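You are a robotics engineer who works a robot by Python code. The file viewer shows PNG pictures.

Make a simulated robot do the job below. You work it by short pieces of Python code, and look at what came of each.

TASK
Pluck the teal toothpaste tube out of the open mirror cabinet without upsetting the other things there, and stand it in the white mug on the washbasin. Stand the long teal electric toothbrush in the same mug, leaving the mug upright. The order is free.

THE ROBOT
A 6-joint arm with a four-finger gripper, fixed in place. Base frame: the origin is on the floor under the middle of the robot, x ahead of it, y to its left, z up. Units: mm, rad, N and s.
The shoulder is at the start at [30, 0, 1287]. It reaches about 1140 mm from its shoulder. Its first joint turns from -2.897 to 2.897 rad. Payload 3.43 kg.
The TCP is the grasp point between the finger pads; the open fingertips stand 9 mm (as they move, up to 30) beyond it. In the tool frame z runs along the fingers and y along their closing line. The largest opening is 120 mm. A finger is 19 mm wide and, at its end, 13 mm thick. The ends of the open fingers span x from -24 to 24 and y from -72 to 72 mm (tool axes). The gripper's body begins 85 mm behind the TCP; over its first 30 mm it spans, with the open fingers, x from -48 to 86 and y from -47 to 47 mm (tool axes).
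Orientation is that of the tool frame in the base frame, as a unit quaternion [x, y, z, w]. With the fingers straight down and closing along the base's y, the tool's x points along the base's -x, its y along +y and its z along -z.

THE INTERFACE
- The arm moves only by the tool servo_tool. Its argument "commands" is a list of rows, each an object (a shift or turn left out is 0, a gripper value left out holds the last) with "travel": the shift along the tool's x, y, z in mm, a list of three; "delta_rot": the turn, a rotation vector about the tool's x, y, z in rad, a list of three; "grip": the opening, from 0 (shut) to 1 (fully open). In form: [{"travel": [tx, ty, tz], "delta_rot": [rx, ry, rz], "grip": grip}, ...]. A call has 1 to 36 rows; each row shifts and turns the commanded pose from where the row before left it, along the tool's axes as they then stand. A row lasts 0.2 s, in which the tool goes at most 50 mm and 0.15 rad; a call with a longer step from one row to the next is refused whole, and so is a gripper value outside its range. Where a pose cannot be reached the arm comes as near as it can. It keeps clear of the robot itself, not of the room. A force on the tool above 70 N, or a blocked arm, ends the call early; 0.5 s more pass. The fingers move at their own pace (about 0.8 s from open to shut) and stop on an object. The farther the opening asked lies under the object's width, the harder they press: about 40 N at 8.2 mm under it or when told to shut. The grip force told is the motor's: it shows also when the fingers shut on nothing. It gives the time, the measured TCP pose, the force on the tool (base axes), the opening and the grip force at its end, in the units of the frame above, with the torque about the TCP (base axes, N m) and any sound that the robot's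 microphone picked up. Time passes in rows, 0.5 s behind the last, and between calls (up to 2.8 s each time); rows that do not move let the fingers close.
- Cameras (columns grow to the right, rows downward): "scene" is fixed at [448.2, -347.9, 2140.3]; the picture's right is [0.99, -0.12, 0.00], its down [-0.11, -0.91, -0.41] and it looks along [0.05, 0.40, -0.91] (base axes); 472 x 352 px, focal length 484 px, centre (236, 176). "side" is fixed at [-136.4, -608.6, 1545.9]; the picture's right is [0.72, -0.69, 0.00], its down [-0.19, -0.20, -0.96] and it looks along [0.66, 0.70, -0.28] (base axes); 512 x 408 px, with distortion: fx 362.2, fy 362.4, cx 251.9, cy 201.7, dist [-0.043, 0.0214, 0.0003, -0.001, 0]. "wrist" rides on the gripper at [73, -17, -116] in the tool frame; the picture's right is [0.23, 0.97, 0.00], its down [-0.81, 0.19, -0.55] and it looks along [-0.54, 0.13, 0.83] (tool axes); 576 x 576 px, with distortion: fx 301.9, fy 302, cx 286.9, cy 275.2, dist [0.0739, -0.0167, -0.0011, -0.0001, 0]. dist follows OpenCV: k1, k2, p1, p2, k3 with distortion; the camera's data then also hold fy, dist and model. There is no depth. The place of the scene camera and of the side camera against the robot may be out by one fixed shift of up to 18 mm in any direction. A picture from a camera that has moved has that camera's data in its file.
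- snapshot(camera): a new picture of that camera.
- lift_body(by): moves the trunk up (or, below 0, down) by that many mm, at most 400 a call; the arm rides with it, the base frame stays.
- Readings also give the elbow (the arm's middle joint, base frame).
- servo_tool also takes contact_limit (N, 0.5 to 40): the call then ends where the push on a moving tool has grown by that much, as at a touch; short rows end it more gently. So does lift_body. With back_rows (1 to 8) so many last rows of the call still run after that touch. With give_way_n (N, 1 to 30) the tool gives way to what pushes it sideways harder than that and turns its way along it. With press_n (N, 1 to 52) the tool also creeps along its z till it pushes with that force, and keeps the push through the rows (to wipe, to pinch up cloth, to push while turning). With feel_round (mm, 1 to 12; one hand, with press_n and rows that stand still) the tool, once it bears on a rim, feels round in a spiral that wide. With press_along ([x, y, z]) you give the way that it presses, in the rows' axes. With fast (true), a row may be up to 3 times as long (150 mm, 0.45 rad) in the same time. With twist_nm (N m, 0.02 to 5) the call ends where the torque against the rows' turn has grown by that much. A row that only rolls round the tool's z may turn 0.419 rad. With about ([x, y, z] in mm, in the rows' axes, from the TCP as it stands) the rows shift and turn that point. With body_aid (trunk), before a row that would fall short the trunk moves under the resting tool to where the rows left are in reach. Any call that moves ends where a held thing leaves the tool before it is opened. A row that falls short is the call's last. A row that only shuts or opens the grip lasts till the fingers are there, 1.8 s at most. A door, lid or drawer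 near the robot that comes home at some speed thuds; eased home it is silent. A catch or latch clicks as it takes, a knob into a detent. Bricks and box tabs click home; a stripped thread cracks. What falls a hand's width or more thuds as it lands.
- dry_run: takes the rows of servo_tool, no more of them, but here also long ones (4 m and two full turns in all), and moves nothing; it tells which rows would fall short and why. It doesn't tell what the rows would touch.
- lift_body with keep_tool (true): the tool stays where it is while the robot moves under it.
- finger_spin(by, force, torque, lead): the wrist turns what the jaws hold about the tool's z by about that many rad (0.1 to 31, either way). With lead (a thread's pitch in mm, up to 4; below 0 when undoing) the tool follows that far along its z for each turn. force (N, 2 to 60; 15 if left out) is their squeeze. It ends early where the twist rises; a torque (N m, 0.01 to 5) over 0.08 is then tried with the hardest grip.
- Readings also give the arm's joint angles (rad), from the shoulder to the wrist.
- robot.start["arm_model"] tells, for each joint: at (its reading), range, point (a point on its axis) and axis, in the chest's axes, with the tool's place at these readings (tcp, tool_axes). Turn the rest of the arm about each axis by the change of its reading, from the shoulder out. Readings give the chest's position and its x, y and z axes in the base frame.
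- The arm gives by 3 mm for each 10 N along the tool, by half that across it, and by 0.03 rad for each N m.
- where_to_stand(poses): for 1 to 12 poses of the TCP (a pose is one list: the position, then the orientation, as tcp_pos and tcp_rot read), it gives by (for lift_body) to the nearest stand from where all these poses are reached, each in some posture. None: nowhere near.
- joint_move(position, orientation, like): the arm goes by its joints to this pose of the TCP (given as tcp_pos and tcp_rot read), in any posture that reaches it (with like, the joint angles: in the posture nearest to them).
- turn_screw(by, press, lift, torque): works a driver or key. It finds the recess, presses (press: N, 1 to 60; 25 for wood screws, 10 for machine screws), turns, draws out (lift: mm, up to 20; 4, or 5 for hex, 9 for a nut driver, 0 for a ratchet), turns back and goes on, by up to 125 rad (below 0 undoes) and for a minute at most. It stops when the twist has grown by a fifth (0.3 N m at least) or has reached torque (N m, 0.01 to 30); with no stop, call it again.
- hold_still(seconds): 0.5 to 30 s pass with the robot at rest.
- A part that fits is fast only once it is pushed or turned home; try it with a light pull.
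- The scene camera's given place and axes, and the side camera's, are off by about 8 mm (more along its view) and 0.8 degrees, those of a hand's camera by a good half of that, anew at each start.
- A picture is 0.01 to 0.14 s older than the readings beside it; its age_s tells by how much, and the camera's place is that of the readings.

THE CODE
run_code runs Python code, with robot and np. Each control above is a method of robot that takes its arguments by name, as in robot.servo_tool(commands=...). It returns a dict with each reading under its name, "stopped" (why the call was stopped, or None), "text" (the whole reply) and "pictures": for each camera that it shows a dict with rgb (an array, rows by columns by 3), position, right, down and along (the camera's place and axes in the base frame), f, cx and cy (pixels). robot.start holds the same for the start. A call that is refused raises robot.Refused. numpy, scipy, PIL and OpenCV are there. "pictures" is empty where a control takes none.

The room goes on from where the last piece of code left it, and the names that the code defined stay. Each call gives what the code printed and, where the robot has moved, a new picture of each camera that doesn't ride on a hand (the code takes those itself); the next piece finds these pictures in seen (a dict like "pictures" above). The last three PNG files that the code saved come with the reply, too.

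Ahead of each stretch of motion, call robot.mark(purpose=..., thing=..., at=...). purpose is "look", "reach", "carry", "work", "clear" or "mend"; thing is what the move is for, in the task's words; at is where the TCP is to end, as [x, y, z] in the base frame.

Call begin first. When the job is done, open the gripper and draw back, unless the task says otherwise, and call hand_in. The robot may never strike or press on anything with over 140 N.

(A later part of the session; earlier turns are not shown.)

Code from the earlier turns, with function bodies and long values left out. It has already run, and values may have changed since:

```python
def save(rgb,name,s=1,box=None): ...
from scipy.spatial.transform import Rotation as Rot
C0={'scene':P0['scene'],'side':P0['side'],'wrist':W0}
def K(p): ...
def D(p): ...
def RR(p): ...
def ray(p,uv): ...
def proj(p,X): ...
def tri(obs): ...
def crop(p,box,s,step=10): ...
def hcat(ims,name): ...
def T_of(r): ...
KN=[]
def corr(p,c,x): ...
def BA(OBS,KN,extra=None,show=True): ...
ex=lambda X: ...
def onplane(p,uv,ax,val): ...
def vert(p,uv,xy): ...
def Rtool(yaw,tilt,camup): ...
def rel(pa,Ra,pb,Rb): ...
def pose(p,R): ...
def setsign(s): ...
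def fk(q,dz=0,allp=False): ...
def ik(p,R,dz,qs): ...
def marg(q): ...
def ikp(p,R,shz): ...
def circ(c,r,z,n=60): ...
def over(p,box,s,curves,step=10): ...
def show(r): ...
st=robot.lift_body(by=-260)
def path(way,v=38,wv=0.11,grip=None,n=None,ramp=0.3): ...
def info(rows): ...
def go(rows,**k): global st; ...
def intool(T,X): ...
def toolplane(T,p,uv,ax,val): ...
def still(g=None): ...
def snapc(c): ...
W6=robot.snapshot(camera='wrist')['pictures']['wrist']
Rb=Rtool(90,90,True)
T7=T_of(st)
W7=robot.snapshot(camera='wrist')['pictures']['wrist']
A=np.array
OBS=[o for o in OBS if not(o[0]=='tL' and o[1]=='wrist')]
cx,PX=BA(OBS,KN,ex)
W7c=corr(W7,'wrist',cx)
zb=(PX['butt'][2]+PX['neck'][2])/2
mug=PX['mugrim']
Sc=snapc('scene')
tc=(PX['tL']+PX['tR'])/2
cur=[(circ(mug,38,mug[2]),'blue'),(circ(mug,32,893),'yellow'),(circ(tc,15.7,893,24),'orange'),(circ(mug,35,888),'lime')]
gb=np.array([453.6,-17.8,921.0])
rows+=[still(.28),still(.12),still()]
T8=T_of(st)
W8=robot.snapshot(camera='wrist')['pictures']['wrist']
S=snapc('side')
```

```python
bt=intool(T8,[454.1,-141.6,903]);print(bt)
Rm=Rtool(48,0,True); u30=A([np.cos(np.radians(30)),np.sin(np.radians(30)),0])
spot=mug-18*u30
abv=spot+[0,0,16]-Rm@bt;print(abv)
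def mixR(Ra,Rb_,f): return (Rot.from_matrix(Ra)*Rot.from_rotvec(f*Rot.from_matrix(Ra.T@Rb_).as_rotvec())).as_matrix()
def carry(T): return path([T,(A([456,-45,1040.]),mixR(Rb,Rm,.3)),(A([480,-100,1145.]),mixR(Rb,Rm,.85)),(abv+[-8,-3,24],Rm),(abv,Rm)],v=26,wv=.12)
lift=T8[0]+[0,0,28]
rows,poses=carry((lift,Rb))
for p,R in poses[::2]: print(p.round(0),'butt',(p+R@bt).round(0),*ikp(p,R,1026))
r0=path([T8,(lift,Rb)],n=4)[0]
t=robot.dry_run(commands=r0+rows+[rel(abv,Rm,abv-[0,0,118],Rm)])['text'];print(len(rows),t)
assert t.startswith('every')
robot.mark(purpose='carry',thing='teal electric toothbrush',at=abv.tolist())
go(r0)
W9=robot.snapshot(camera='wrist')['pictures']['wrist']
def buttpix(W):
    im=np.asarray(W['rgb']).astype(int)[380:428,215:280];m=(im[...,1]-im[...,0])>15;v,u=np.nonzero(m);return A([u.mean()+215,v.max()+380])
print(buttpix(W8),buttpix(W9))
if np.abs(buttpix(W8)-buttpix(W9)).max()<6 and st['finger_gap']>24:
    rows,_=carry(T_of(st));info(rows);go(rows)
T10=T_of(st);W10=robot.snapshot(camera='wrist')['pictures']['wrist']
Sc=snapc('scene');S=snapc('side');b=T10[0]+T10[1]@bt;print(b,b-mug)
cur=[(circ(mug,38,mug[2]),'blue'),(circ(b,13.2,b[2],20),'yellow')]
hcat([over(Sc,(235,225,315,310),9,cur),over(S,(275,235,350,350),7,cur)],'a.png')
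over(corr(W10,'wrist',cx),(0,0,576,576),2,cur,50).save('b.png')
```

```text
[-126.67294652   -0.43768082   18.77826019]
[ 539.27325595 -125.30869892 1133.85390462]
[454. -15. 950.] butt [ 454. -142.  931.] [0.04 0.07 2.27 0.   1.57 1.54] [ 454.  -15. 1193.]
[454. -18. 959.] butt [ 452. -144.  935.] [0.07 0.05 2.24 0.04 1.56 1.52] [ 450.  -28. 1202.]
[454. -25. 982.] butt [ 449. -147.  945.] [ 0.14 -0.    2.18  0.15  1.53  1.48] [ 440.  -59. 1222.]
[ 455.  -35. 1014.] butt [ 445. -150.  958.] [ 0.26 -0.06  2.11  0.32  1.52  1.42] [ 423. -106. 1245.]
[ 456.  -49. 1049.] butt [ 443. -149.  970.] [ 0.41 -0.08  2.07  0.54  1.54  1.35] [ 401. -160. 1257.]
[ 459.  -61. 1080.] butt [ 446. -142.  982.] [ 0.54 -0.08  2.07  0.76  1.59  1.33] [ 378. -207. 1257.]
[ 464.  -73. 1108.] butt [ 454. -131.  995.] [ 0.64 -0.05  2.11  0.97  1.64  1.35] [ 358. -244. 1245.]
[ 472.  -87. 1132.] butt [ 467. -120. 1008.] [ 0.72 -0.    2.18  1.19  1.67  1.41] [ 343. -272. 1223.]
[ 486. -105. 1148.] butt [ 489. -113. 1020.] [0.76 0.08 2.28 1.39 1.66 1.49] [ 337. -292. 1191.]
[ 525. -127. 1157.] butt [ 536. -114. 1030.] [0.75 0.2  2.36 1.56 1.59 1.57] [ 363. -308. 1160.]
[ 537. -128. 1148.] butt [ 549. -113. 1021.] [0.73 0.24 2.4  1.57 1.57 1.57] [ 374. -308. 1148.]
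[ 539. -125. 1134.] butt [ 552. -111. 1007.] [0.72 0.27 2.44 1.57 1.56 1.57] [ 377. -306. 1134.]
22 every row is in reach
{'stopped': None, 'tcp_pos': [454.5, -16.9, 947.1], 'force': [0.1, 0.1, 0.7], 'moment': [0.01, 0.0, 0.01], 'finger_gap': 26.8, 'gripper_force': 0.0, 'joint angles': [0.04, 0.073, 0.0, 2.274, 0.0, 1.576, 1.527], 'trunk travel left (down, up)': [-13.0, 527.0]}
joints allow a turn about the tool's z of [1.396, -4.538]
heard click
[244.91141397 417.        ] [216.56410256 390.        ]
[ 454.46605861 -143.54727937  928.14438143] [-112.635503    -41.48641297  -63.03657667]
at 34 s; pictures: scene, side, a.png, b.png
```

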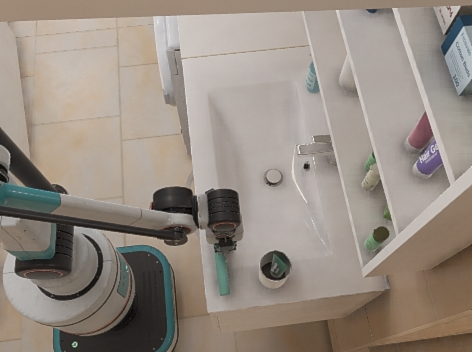

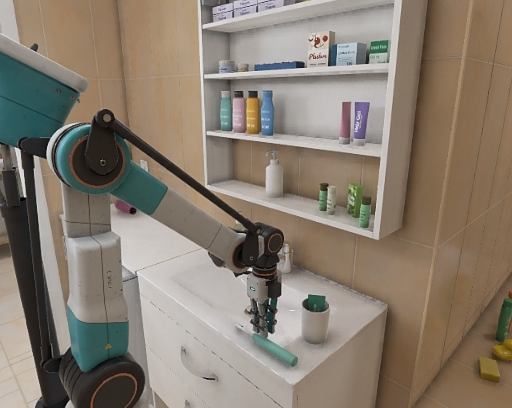

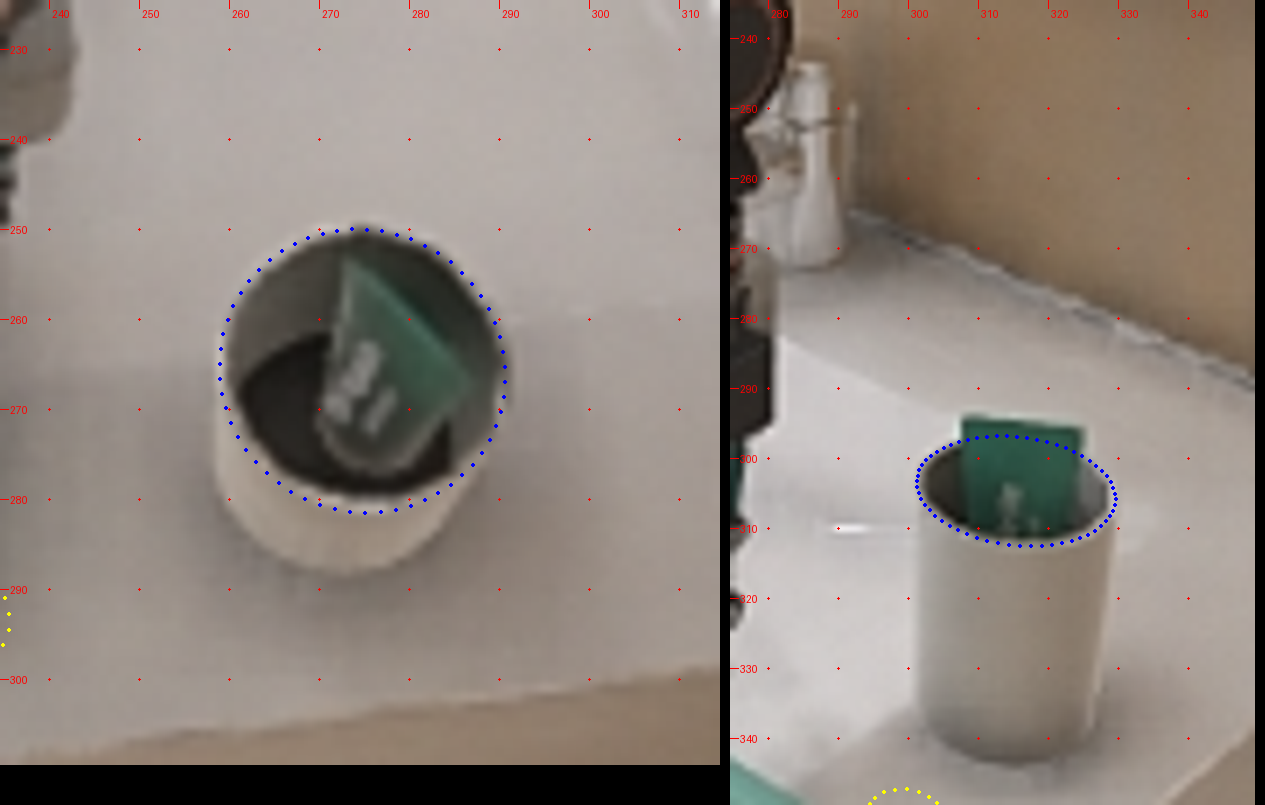

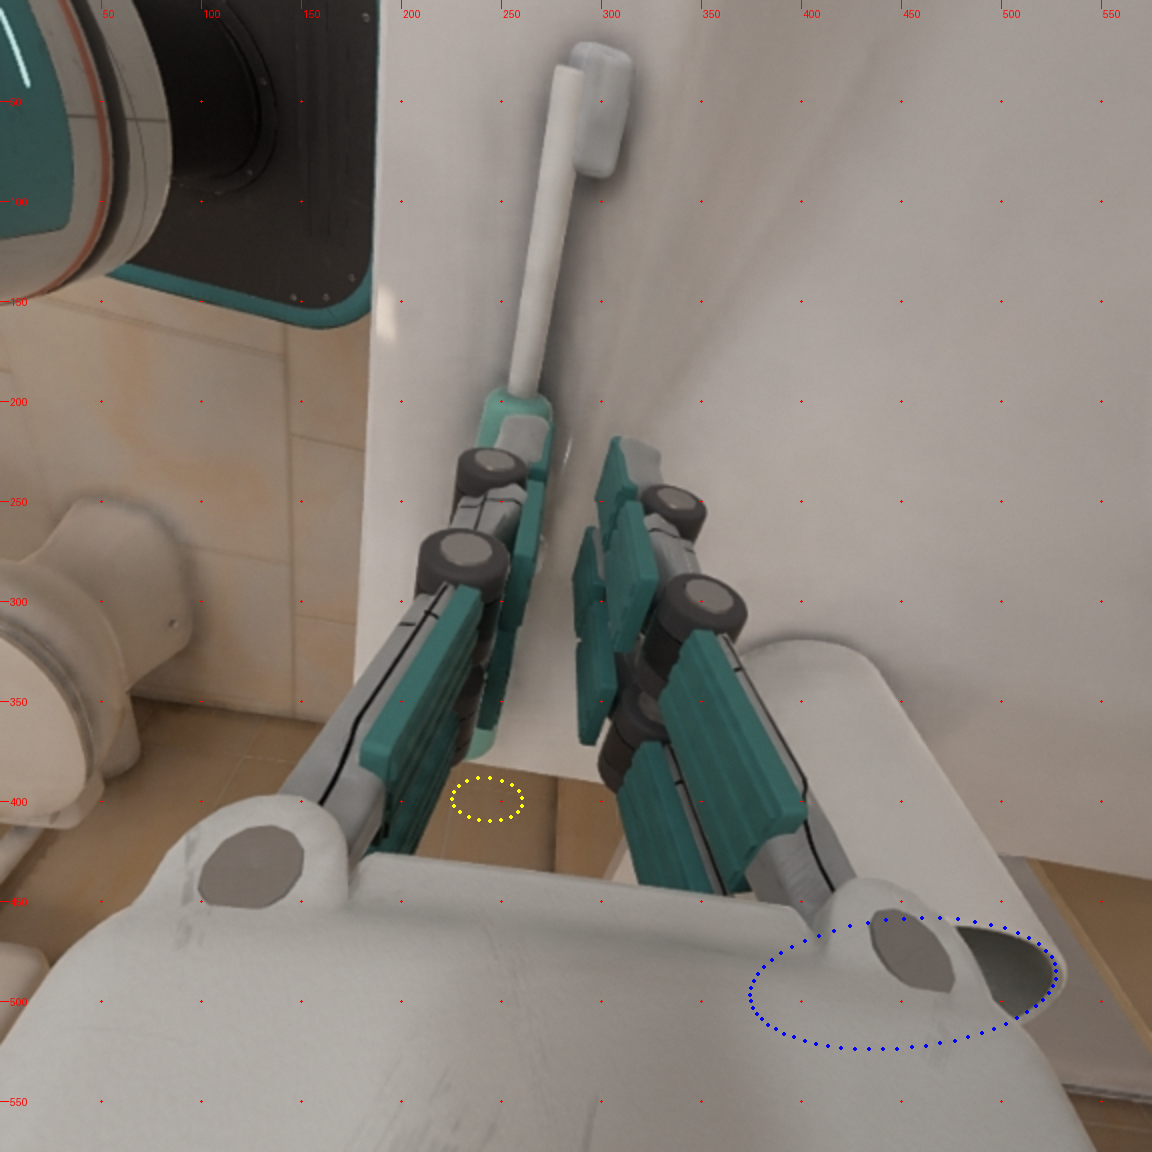

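```python
print(st['text'])
W11=robot.snapshot(camera='wrist')['pictures']['wrist']
hcat([crop(W,(170,0,380,430),2,50) for W in (W8,W9,W10,W11)],'a.png')
Sc=snapc('scene');S=snapc('side')
hcat([crop(Sc,(195,225,255,320),9),crop(S,(225,295,320,392),9)],'b.png')
hcat([crop(W8,(215,190,350,380),6),crop(W11,(215,180,330,385),6)],'c.png')
print(st['pictures'].keys())
```

```text
time: 33.3
tcp_pos: [454.5, -16.9, 947.1]
tcp_rot: [0.706, 0.709, -0.002, -0.003]
force: [0.1, 0.1, 0.7]
moment: [0.01, 0.0, 0.01]
finger_gap: 26.8
gripper_force: 0.0
joint angles: [0.04, 0.073, 0.0, 2.274, 0.0, 1.576, 1.527]
elbow: [60.0, -0.4, 1441.7]
joints allow a turn about the tool's z of: [1.396, -4.538]
trunk travel left (down, up): [-13.0, 527.0]
chest position: [1.8, 0.2, 1027.1]
chest axes: [[1.0, 0.0, -0.002], [0.0, 1.0, -0.0005], [0.002, 0.0005, 1.0]]
heard: click
dict_keys([])
at 34 s; pictures: a.png, b.png, c.png
```

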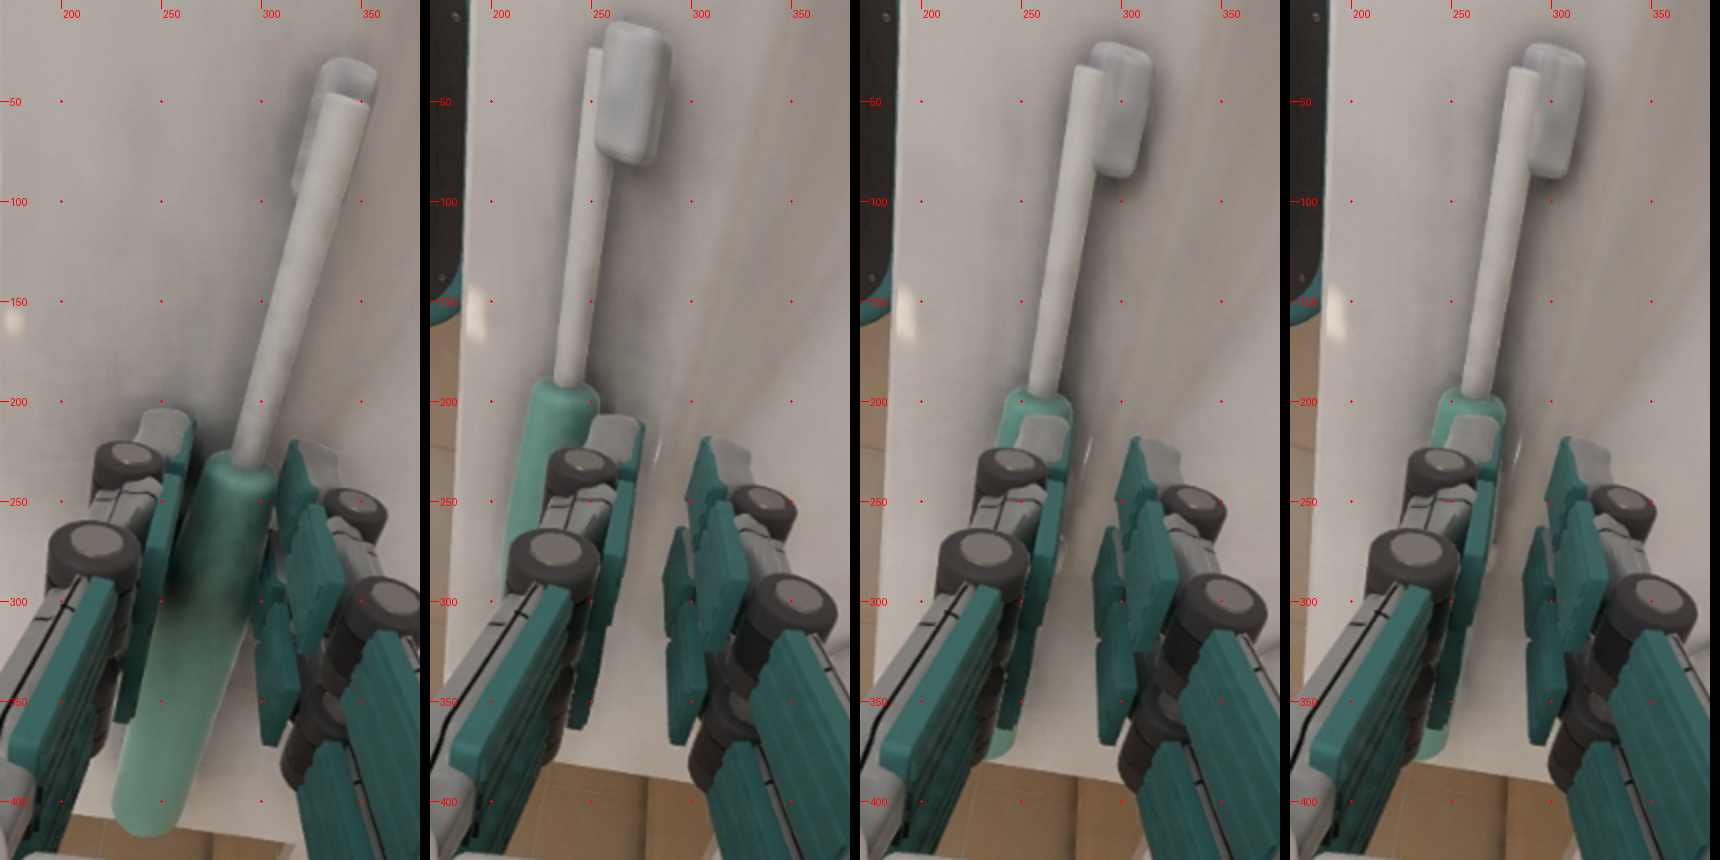

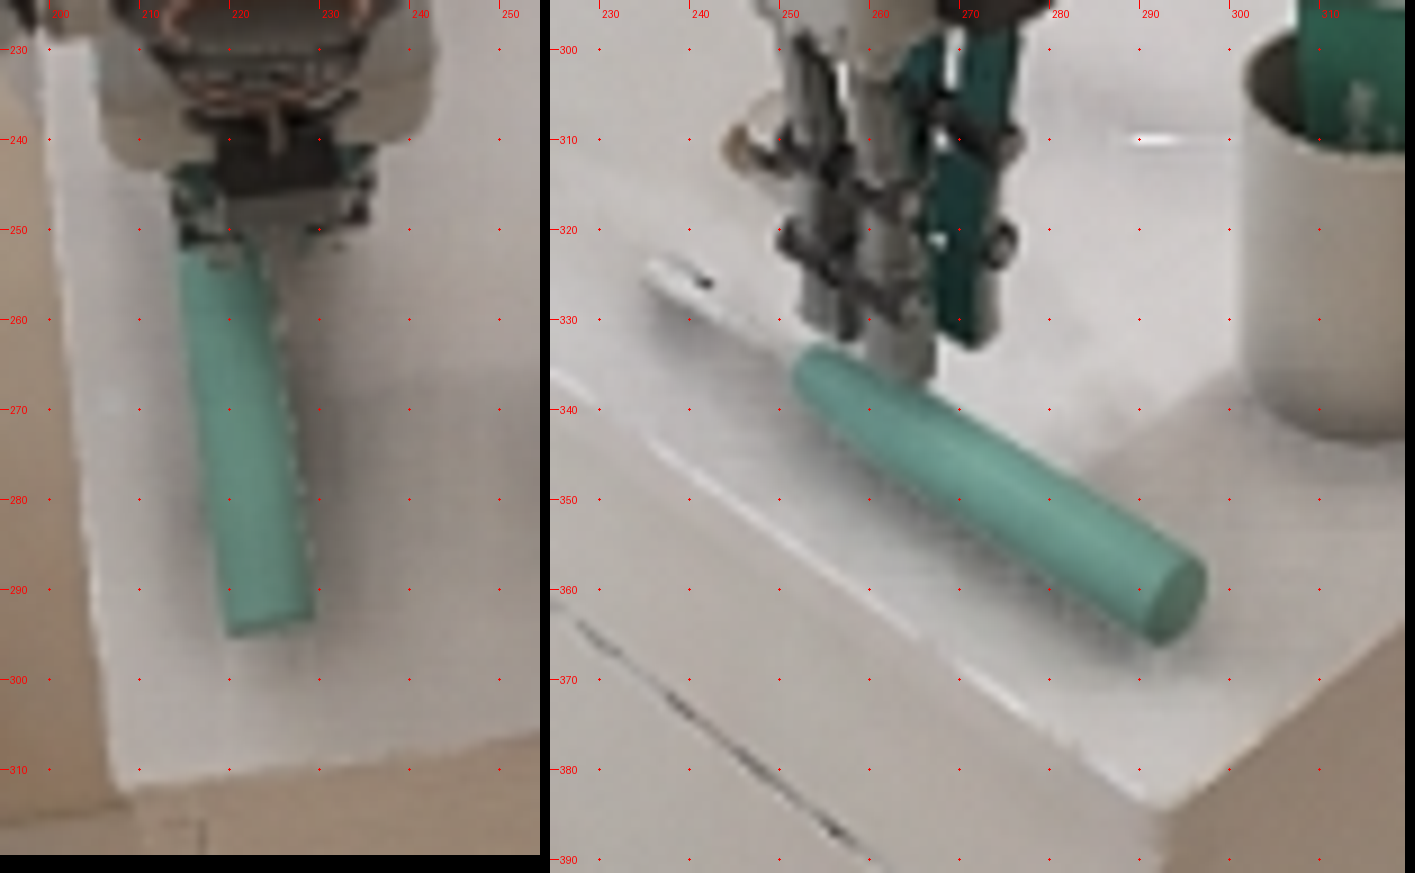

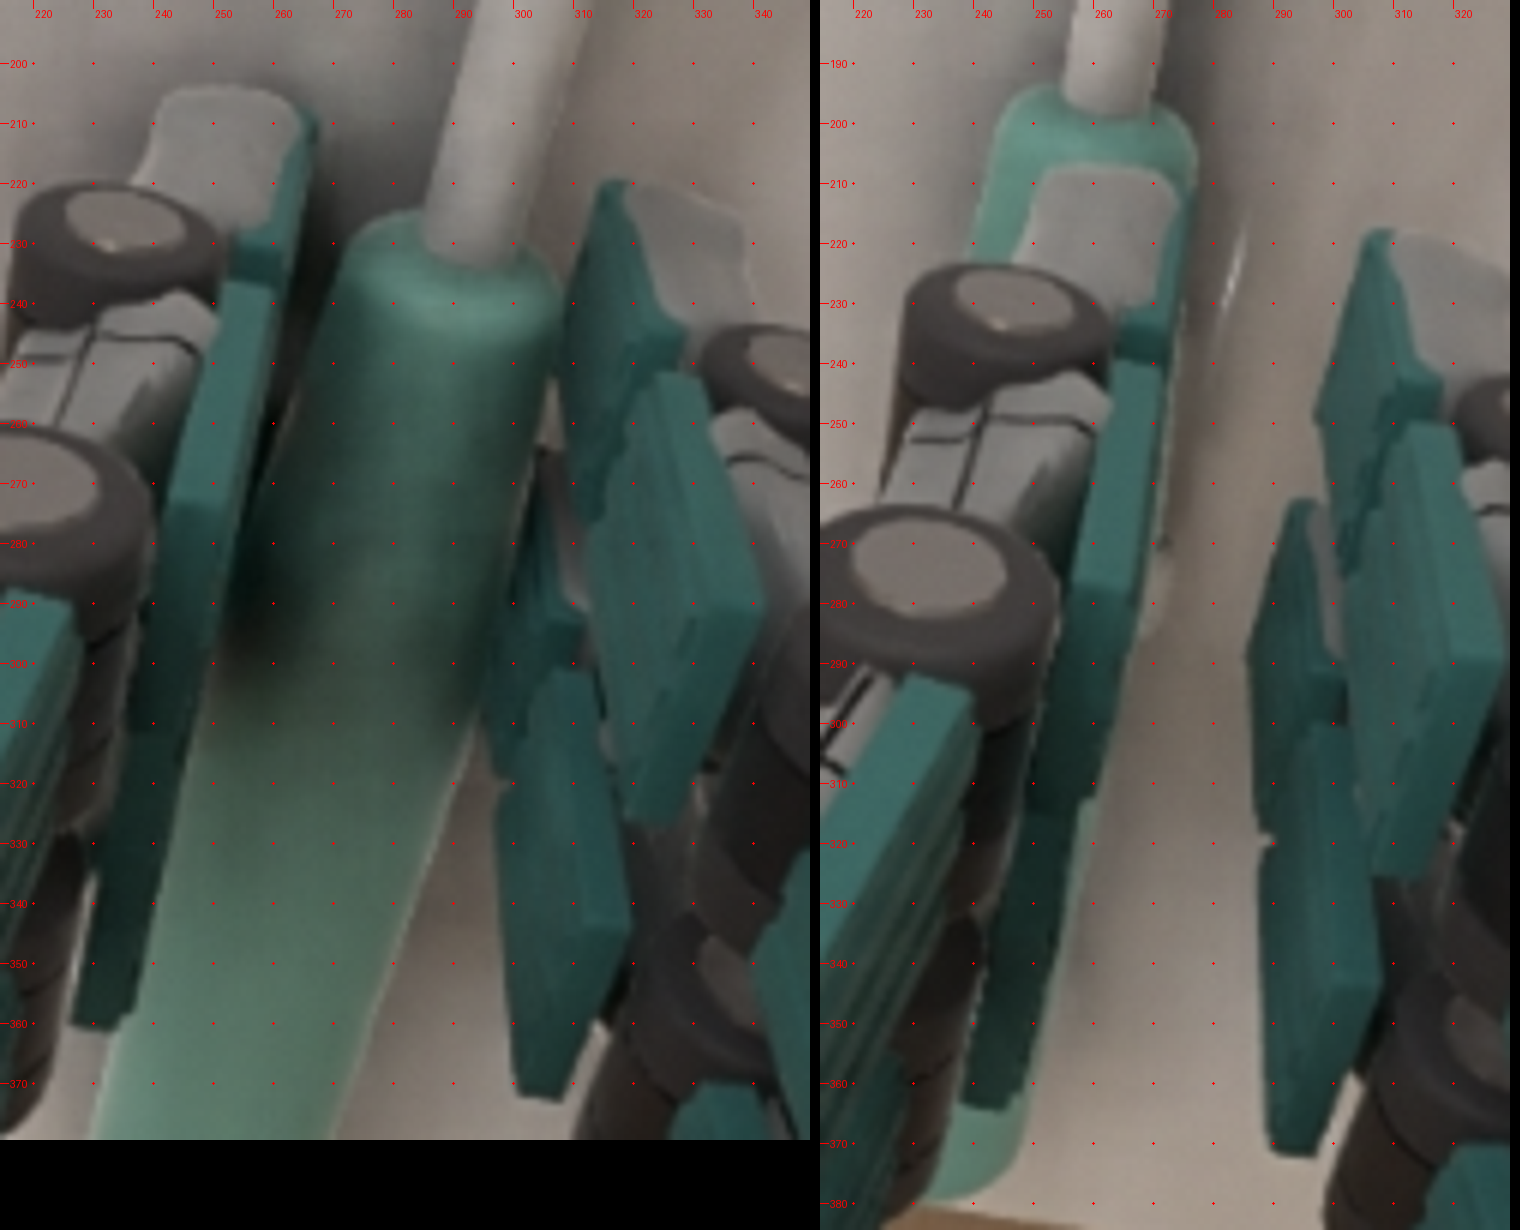

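```python
W12=robot.snapshot(camera='wrist')['pictures']['wrist'];W12c=corr(W12,'wrist',cx)
print('change',np.abs(np.asarray(W12['rgb']).astype(float)[10:200,230:330]-np.asarray(W11['rgb'])[10:200,230:330]).mean())
b2,r=tri([(Sc,A((224.7,294.3))),(S,A((293.7,361.3)))]);print('butt',b2.round(1),r)
n2,r=tri([(W12c,A((261.5,200.5))),(S,A((253.5,335.3)))]);print('neck',n2.round(1),r)
print(onplane(W12c,(261.5,200.5),2,904),onplane(W12c,(286,32.5),2,904),onplane(Sc,(224.7,294.3),2,903),onplane(Sc,(220,258),2,903))
W8c=corr(W8,'wrist',cx);print('before',onplane(W8c,(290.5,234.5),2,904),onplane(W8c,(243,402),2,904), tri([(W8c,A((290.5,234.5))),(W7c,A((291,180.5)))]),tri([(W8c,A((243.5,404))),(W7c,A((256.5,325.7)))]))
print('tips',toolplane(T8,W8c,(314.5,219.5),0,24),toolplane(T8,W8c,(267.5,208),0,24))
```

```text
change 2.8374912280701756
butt [ 440.3 -138.9  901.7] [array([-0.2, -0.3]), array([0.3, 0.1])]
neck [437.5   3.1 902.7] [array([-1.2, -1.4]), array([ 0.3, -0.1])]
[438.28590154   2.97961781 904.        ] [435.21407496  74.41769011 904.        ] [ 440.7228035  -139.88845704  903.        ] [438.97173479 -46.2672638  903.        ]
before [455.95374258   2.79310144 904.        ] [ 454.95991476 -137.43080464  904.        ] (array([455.03436999,   1.71191444, 902.38925983]), [array([-2.4,  0.1]), array([ 1.6, -0.1])]) (array([ 455.05223551, -140.97263605,  903.23726694]), [array([-1. , -0.1]), array([0.8, 0.1])])
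tips [24.  13.  27.6] [ 24.  -11.5  28.5]
at 34 s; pictures: none, as the robot has not moved
```

```python
Rb=Rtool(91.1,90,True); gb=A([438.5,-26.5,920.0]); T=T_of(st)
rows,_=path([T,(A([448,-21,954.]),Rb),(gb+[0.5,0.5,28],Rb),(gb,Rb)],v=9,grip=(.4,.4,0,1))
rows+=[still(.28),still(.12),still()]
info(rows)
robot.mark(purpose='mend',thing='teal electric toothbrush',at=gb.tolist())
go(rows)
T13=T_of(st);W13=robot.snapshot(camera='wrist')['pictures']['wrist']
S=snapc('side')
crop(S,(230,285,335,375),10).save('a.png')
crop(W13,(0,0,576,576),2,50).save('b.png')
```

```text
11 rows; max 8.8 0.01 every row is in reach
{'stopped': None, 'tcp_pos': [438.6, -26.1, 922.4], 'force': [1.2, 0.1, -0.3], 'moment': [0.01, -0.01, 0.0], 'finger_gap': 27.3, 'gripper_force': 39.7, 'joint angles': [0.066, 0.091, 0.0, 2.367, 0.003, 1.571, 1.482], 'trunk travel left (down, up)': [-13.0, 527.0]}
mean force [0.05, 0.09, 0.54]
joints allow a turn about the tool's z of [1.396, -4.363]
heard click
at 38 s; pictures: scene, side, a.png, b.png
```

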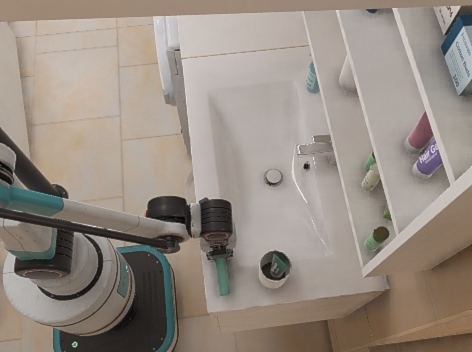

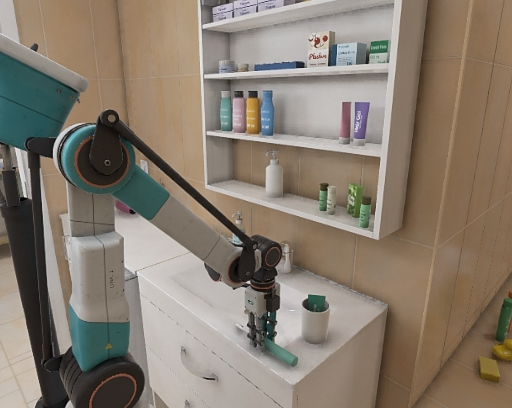

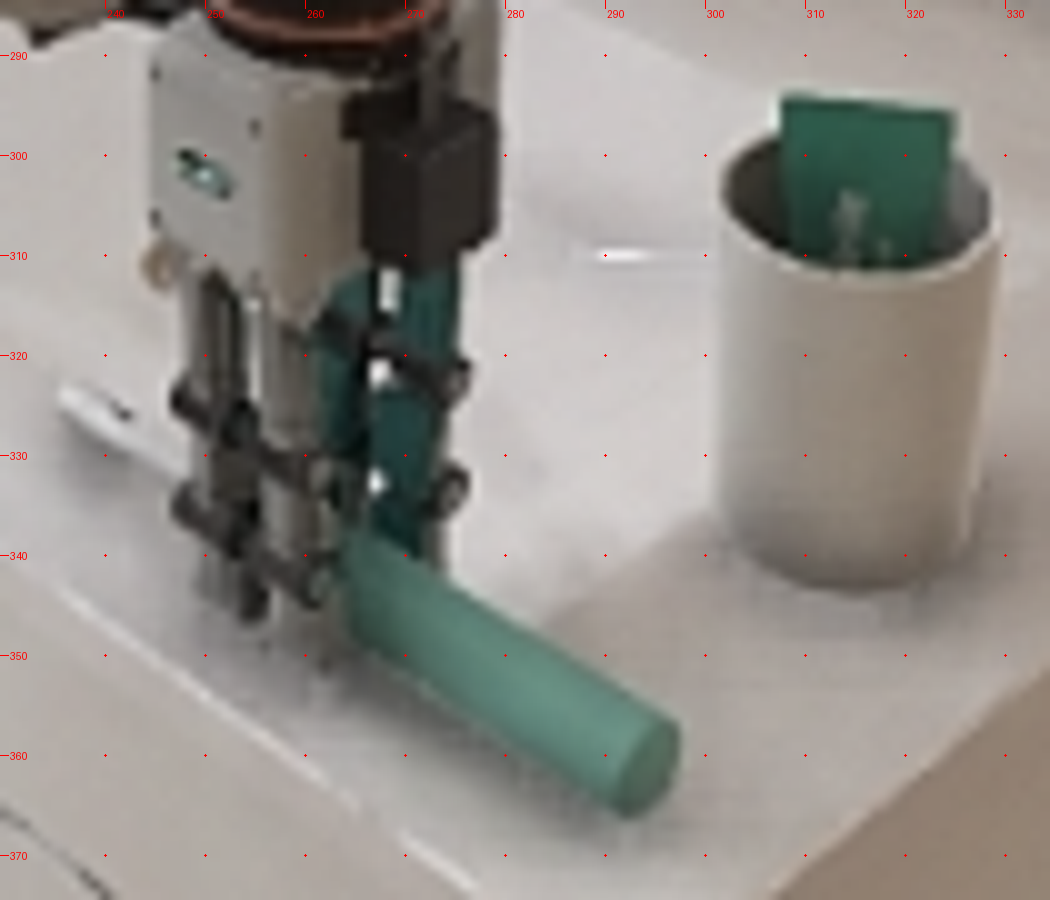

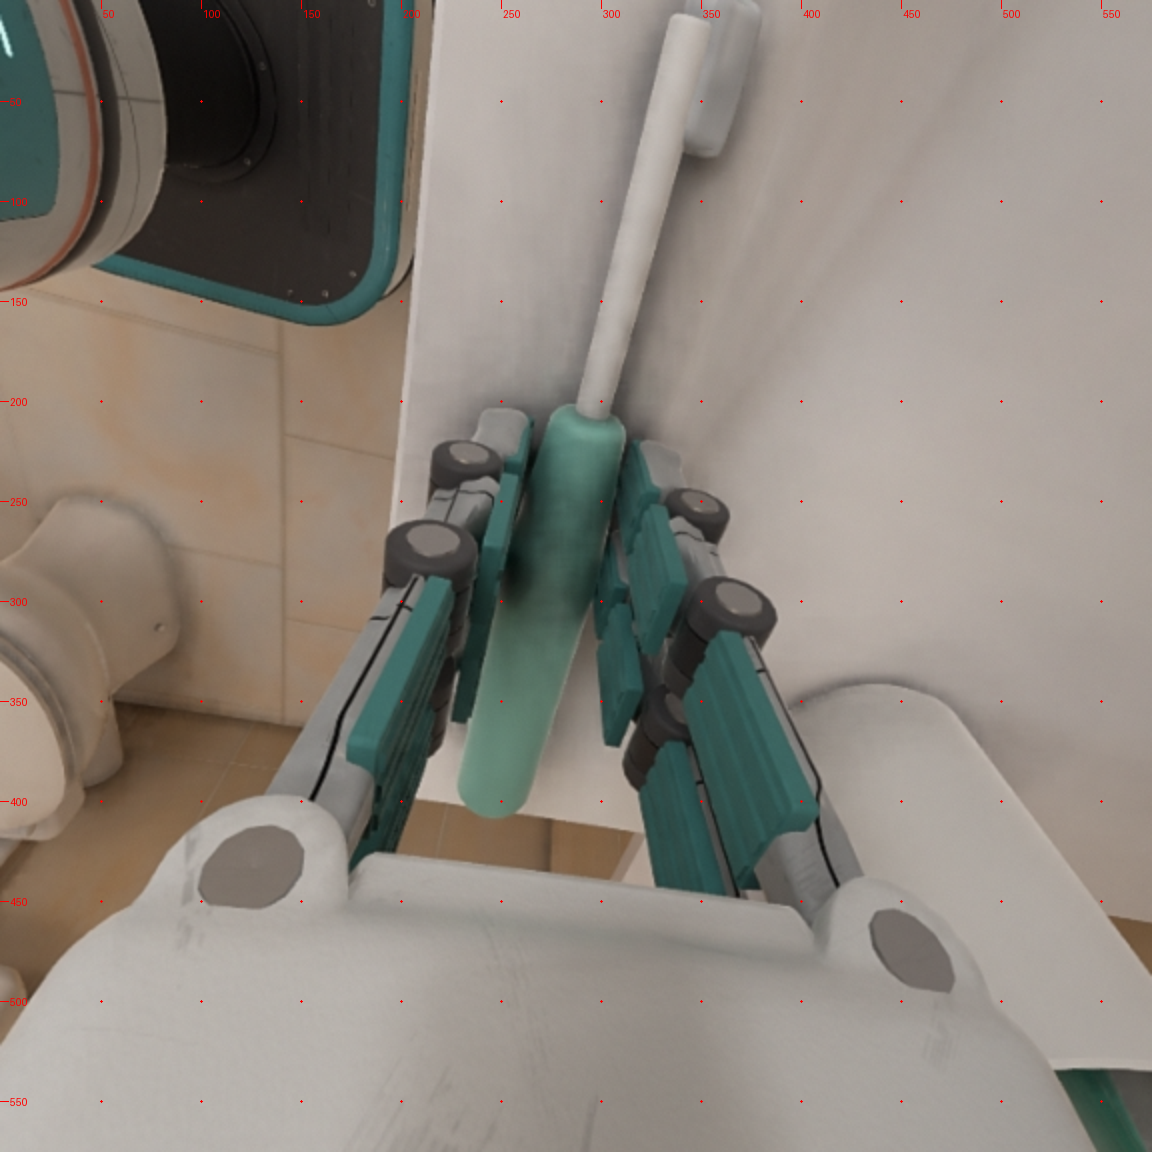

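```python
bt=intool(T13,[440.7,-140,903]);print(bt)
lift=T13[0]+[2,0,16]
robot.mark(purpose='carry',thing='teal electric toothbrush',at=lift.tolist())
go(path([T13,(lift,Rb)],n=4)[0])
T14=T_of(st)
Ws=[robot.snapshot(camera='wrist')['pictures']['wrist'] for i in range(3)]
print(buttpix(W13),[buttpix(W) for W in Ws])
hcat([crop(W,(190,0,400,430),2,50) for W in [W13]+Ws],'a.png')
crop(snapc('side'),(225,285,335,375),10).save('b.png')
```

```text
[-113.97387421   -0.26124203   19.07531783]
{'stopped': None, 'tcp_pos': [437.9, -27.2, 937.9], 'force': [0.4, 0.2, -0.8], 'moment': [0.01, 0.01, -0.01], 'finger_gap': 27.3, 'gripper_force': 39.7, 'joint angles': [0.068, 0.056, 0.0, 2.311, 0.005, 1.564, 1.491], 'trunk travel left (down, up)': [-13.0, 527.0]}
joints allow a turn about the tool's z of [1.396, -4.363]
[247.0150289 407.       ] [array([247.12341407, 407.        ]), array([247.1, 407. ]), array([247.07638889, 407.        ])]
at 39 s; pictures: scene, side, a.png, b.png
```

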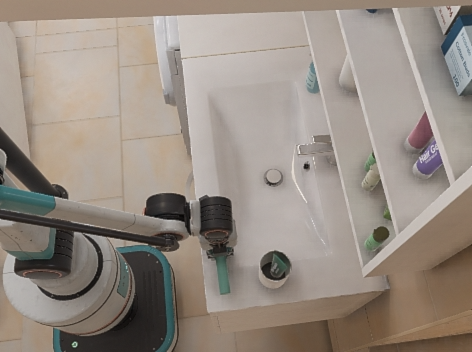

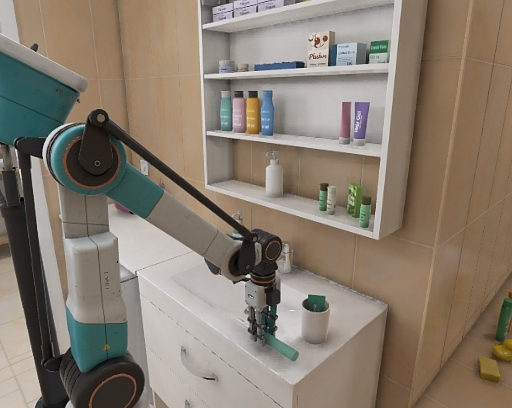

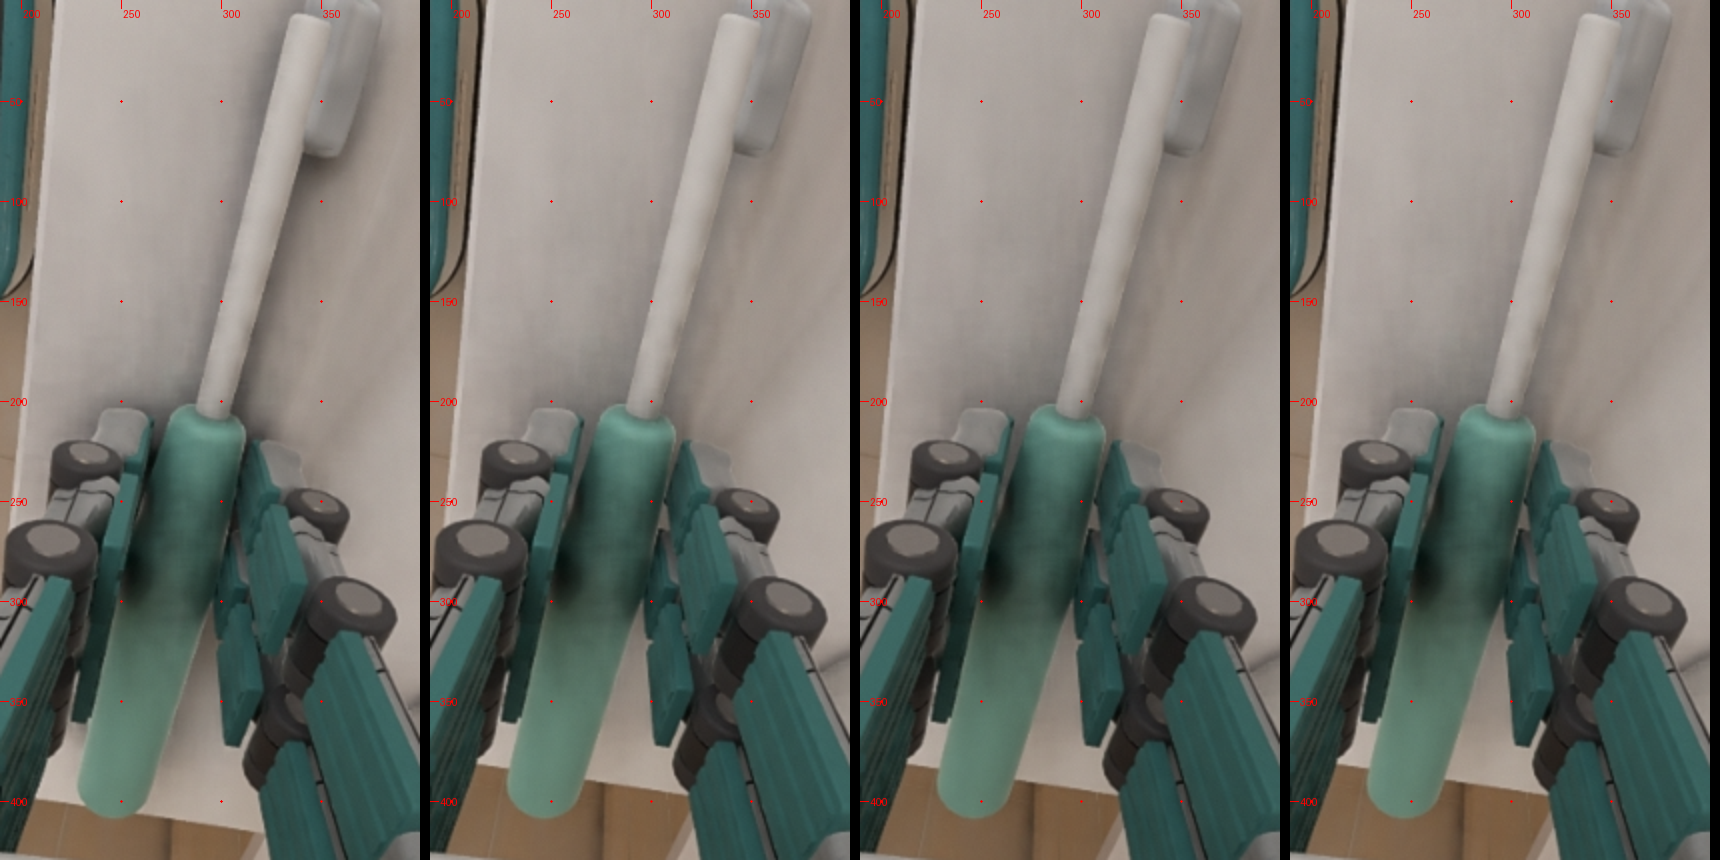

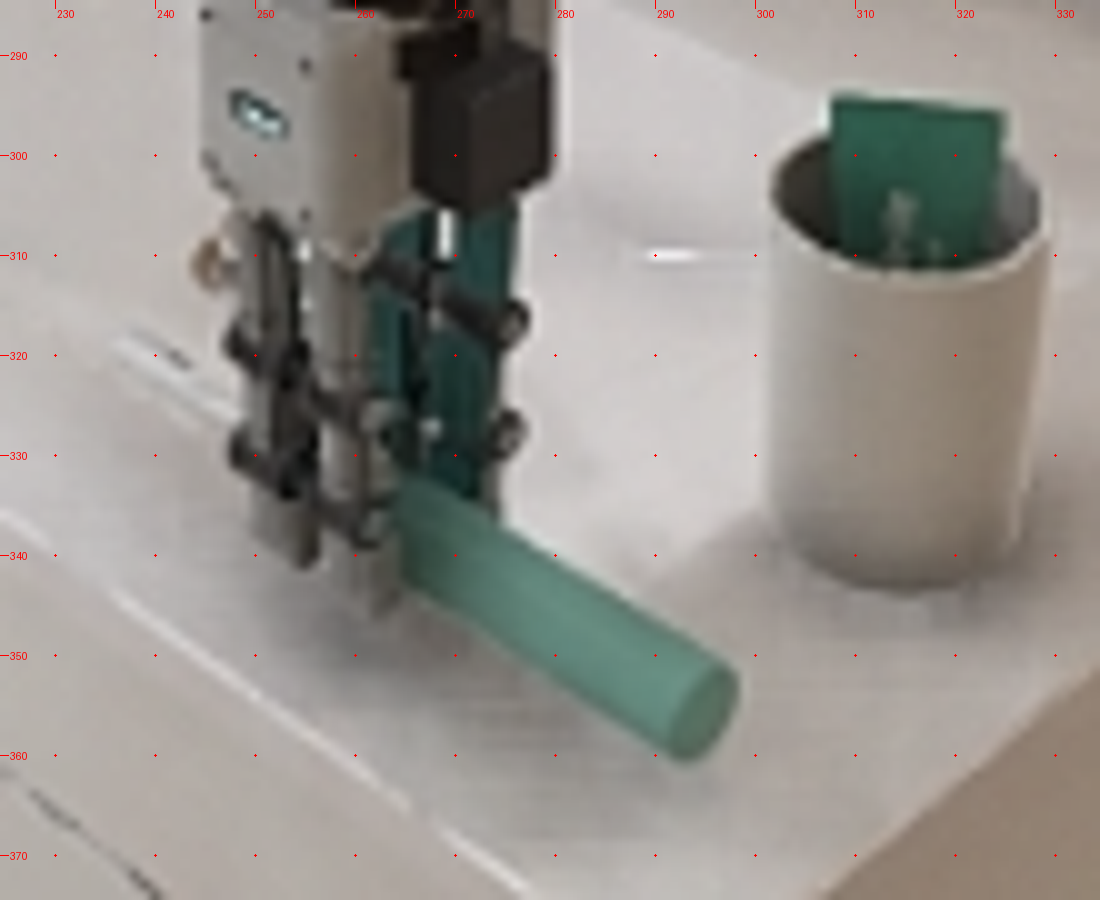

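```python
abv=spot+[0,0,14]-Rm@bt
rows,poses=path([T14,(A([455,-45,1035.]),mixR(Rb,Rm,.3)),(A([485,-98,1135.]),mixR(Rb,Rm,.85)),(abv+[-8,-3,24],Rm),(abv,Rm)],v=26,wv=.11);info(rows)
print([(p+R@bt).round(0).tolist() for p,R in poses])
robot.mark(purpose='carry',thing='teal electric toothbrush',at=abv.tolist())
go(rows)
T15=T_of(st);W15=robot.snapshot(camera='wrist')['pictures']['wrist']
Sc=snapc('scene');S=snapc('side');b=T15[0]+T15[1]@bt;print(b,b-mug)
cur=[(circ(mug,38,mug[2]),'blue'),(circ(b,13.2,b[2],20),'yellow')]
hcat([over(Sc,(235,225,315,310),9,cur),over(S,(275,235,350,350),7,cur)],'a.png')
over(corr(W15,'wrist',cx),(0,0,576,576),2,cur,50).save('b.png')
```

```text
24 rows; max 22.3 0.111 every row is in reach
[[439.0, -141.0, 919.0], [439.0, -141.0, 920.0], [439.0, -142.0, 924.0], [440.0, -142.0, 929.0], [440.0, -142.0, 935.0], [441.0, -142.0, 942.0], [442.0, -141.0, 951.0], [443.0, -140.0, 959.0], [445.0, -139.0, 967.0], [448.0, -136.0, 973.0], [450.0, -133.0, 979.0], [452.0, -130.0, 985.0], [456.0, -126.0, 992.0], [459.0, -122.0, 998.0], [464.0, -118.0, 1004.0], [470.0, -115.0, 1010.0], [477.0, -112.0, 1015.0], [486.0, -109.0, 1019.0], [502.0, -109.0, 1023.0], [524.0, -112.0, 1027.0], [539.0, -114.0, 1029.0], [546.0, -114.0, 1027.0], [549.0, -113.0, 1018.0], [551.0, -112.0, 1010.0], [552.0, -111.0, 1005.0]]
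{'stopped': None, 'tcp_pos': [541.3, -123.7, 1119.3], 'force': [0.4, -0.2, -0.8], 'moment': [-0.07, 0.01, 0.0], 'finger_gap': 27.3, 'gripper_force': 40.0, 'joint angles': [0.721, 0.302, 0.0, 2.475, 1.567, 1.562, 1.573], 'trunk travel left (down, up)': [-13.0, 527.0]}
joints allow a turn about the tool's z of [1.396, -4.538]
[ 553.02671302 -109.49543679 1005.21803567] [-14.07484859  -7.43457039  14.03707757]
at 44 s; pictures: scene, side, a.png, b.png
```

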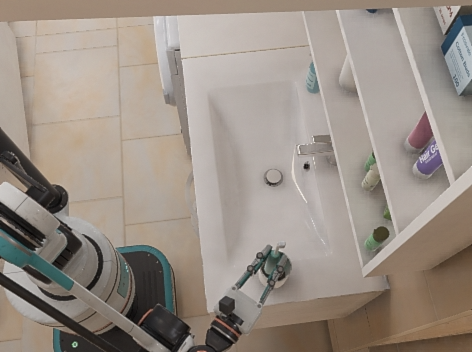

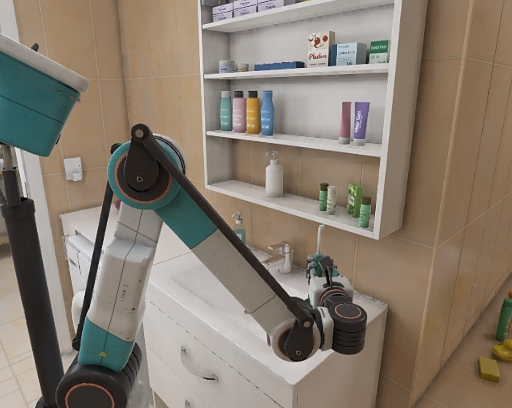

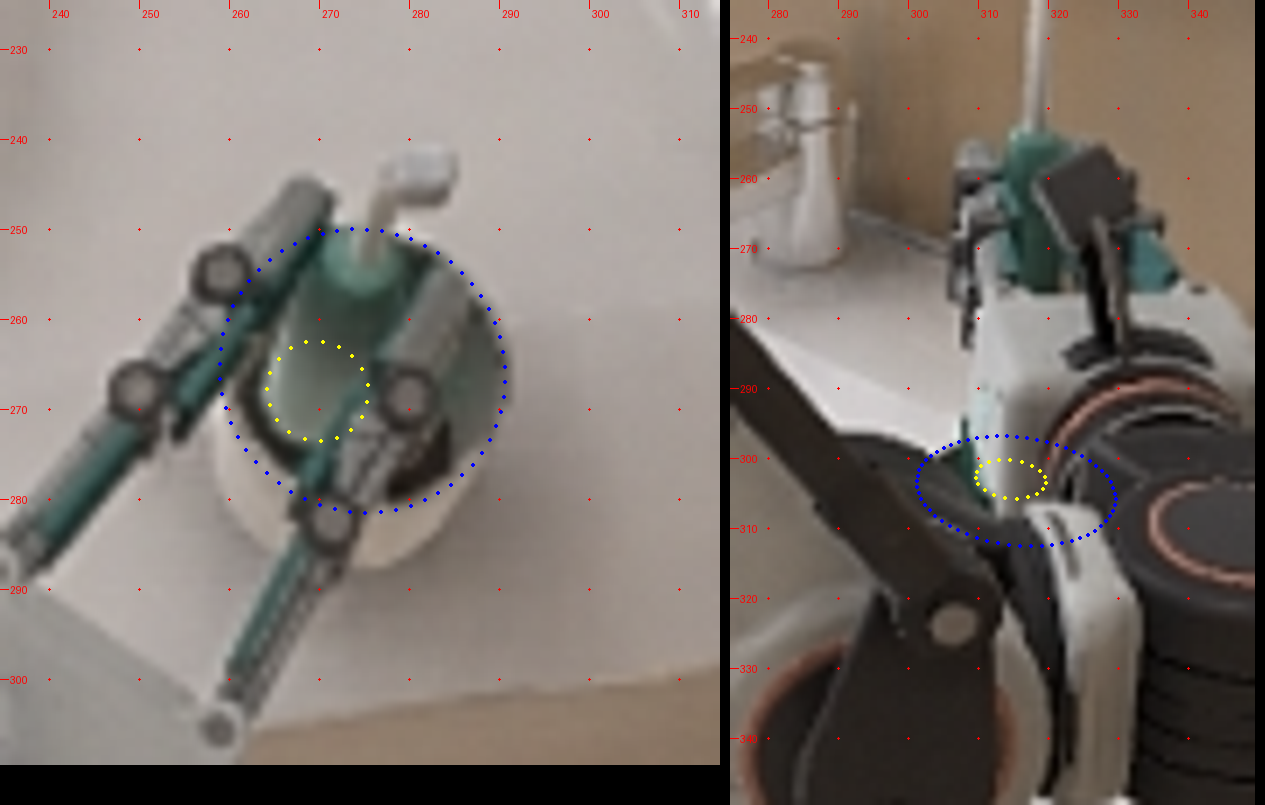

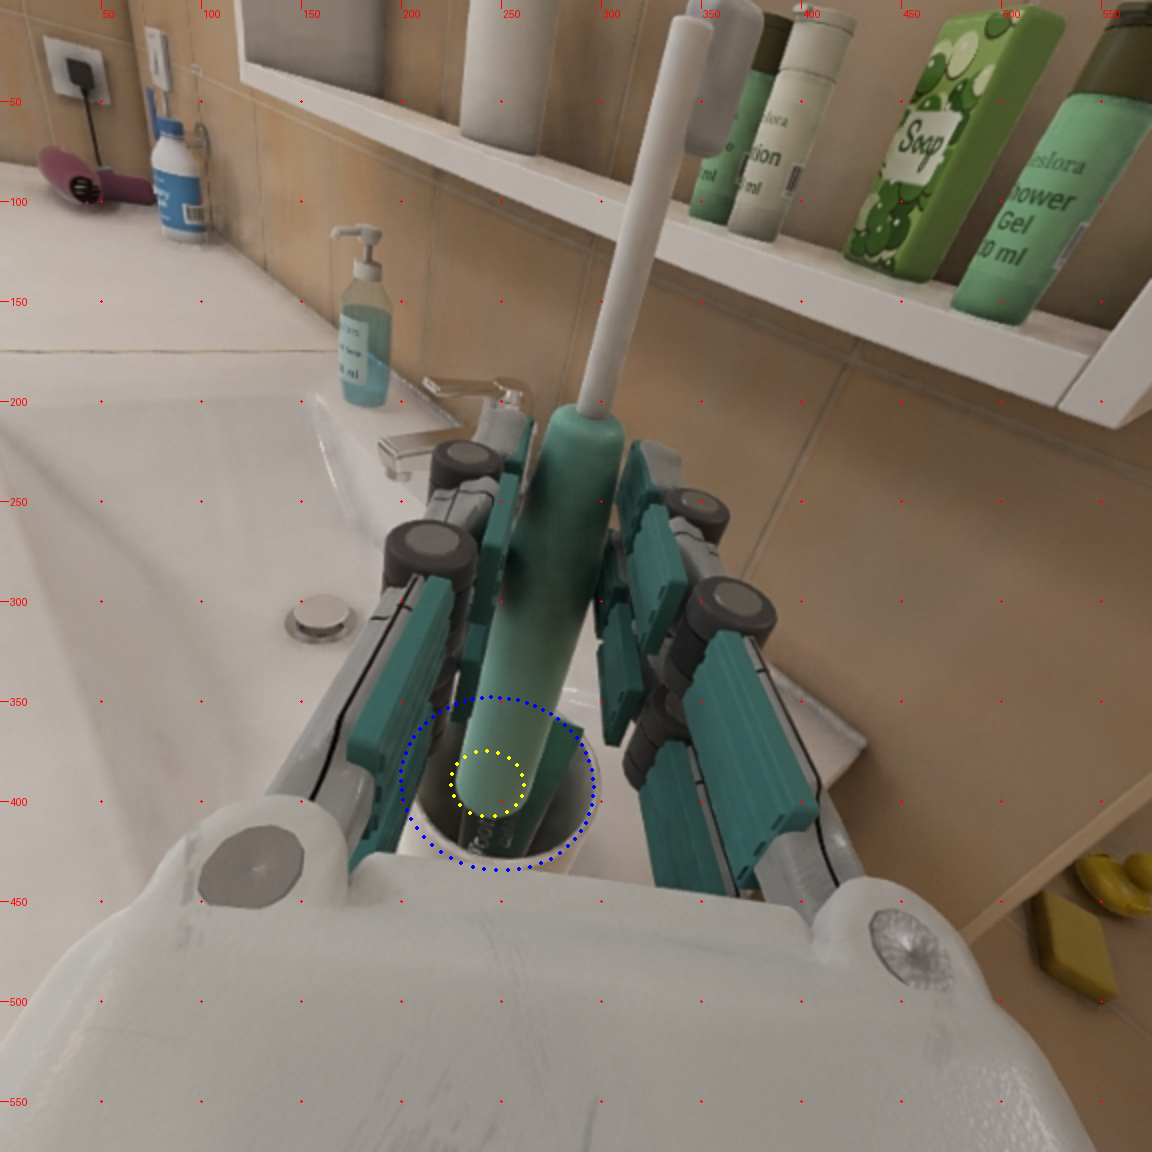

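```python
dn=A([T15[0][0]-2,T15[0][1]-1.4,1018.])
rows,_=path([T15,(A([dn[0],dn[1],1090.]),Rm),(dn,Rm)],v=12,ramp=.15);info(rows)
robot.mark(purpose='carry',thing='teal electric toothbrush',at=dn.tolist())
go(rows,contact_limit=2.5)
T16=T_of(st);W16=robot.snapshot(camera='wrist')['pictures']['wrist']
Sc=snapc('scene');S=snapc('side');b=T16[0]+T16[1]@bt;print(b,b-mug)
cur=[(circ(mug,38,mug[2]),'blue')]
hcat([over(Sc,(235,225,315,310),9,cur),over(S,(275,235,350,350),7,cur)],'a.png')
over(corr(W16,'wrist',cx),(0,0,576,576),2,cur,50).save('b.png')
```

```text
10 rows; max 11.8 0.004 every row is in reach
{'stopped': None, 'tcp_pos': [539.7, -125.5, 1018.2], 'force': [-0.7, 0.5, -1.1], 'moment': [0.03, -0.01, -0.02], 'finger_gap': 27.3, 'gripper_force': 39.6, 'joint angles': [0.724, 0.567, 0.0, 2.773, 1.574, 1.564, 1.567], 'trunk travel left (down, up)': [-13.0, 527.0]}
joints allow a turn about the tool's z of [1.396, -4.538]
[ 552.54329474 -111.08917111  904.26423831] [-14.55826687  -9.02830471 -86.91671978]
at 49 s; pictures: scene, side, a.png, b.png
```

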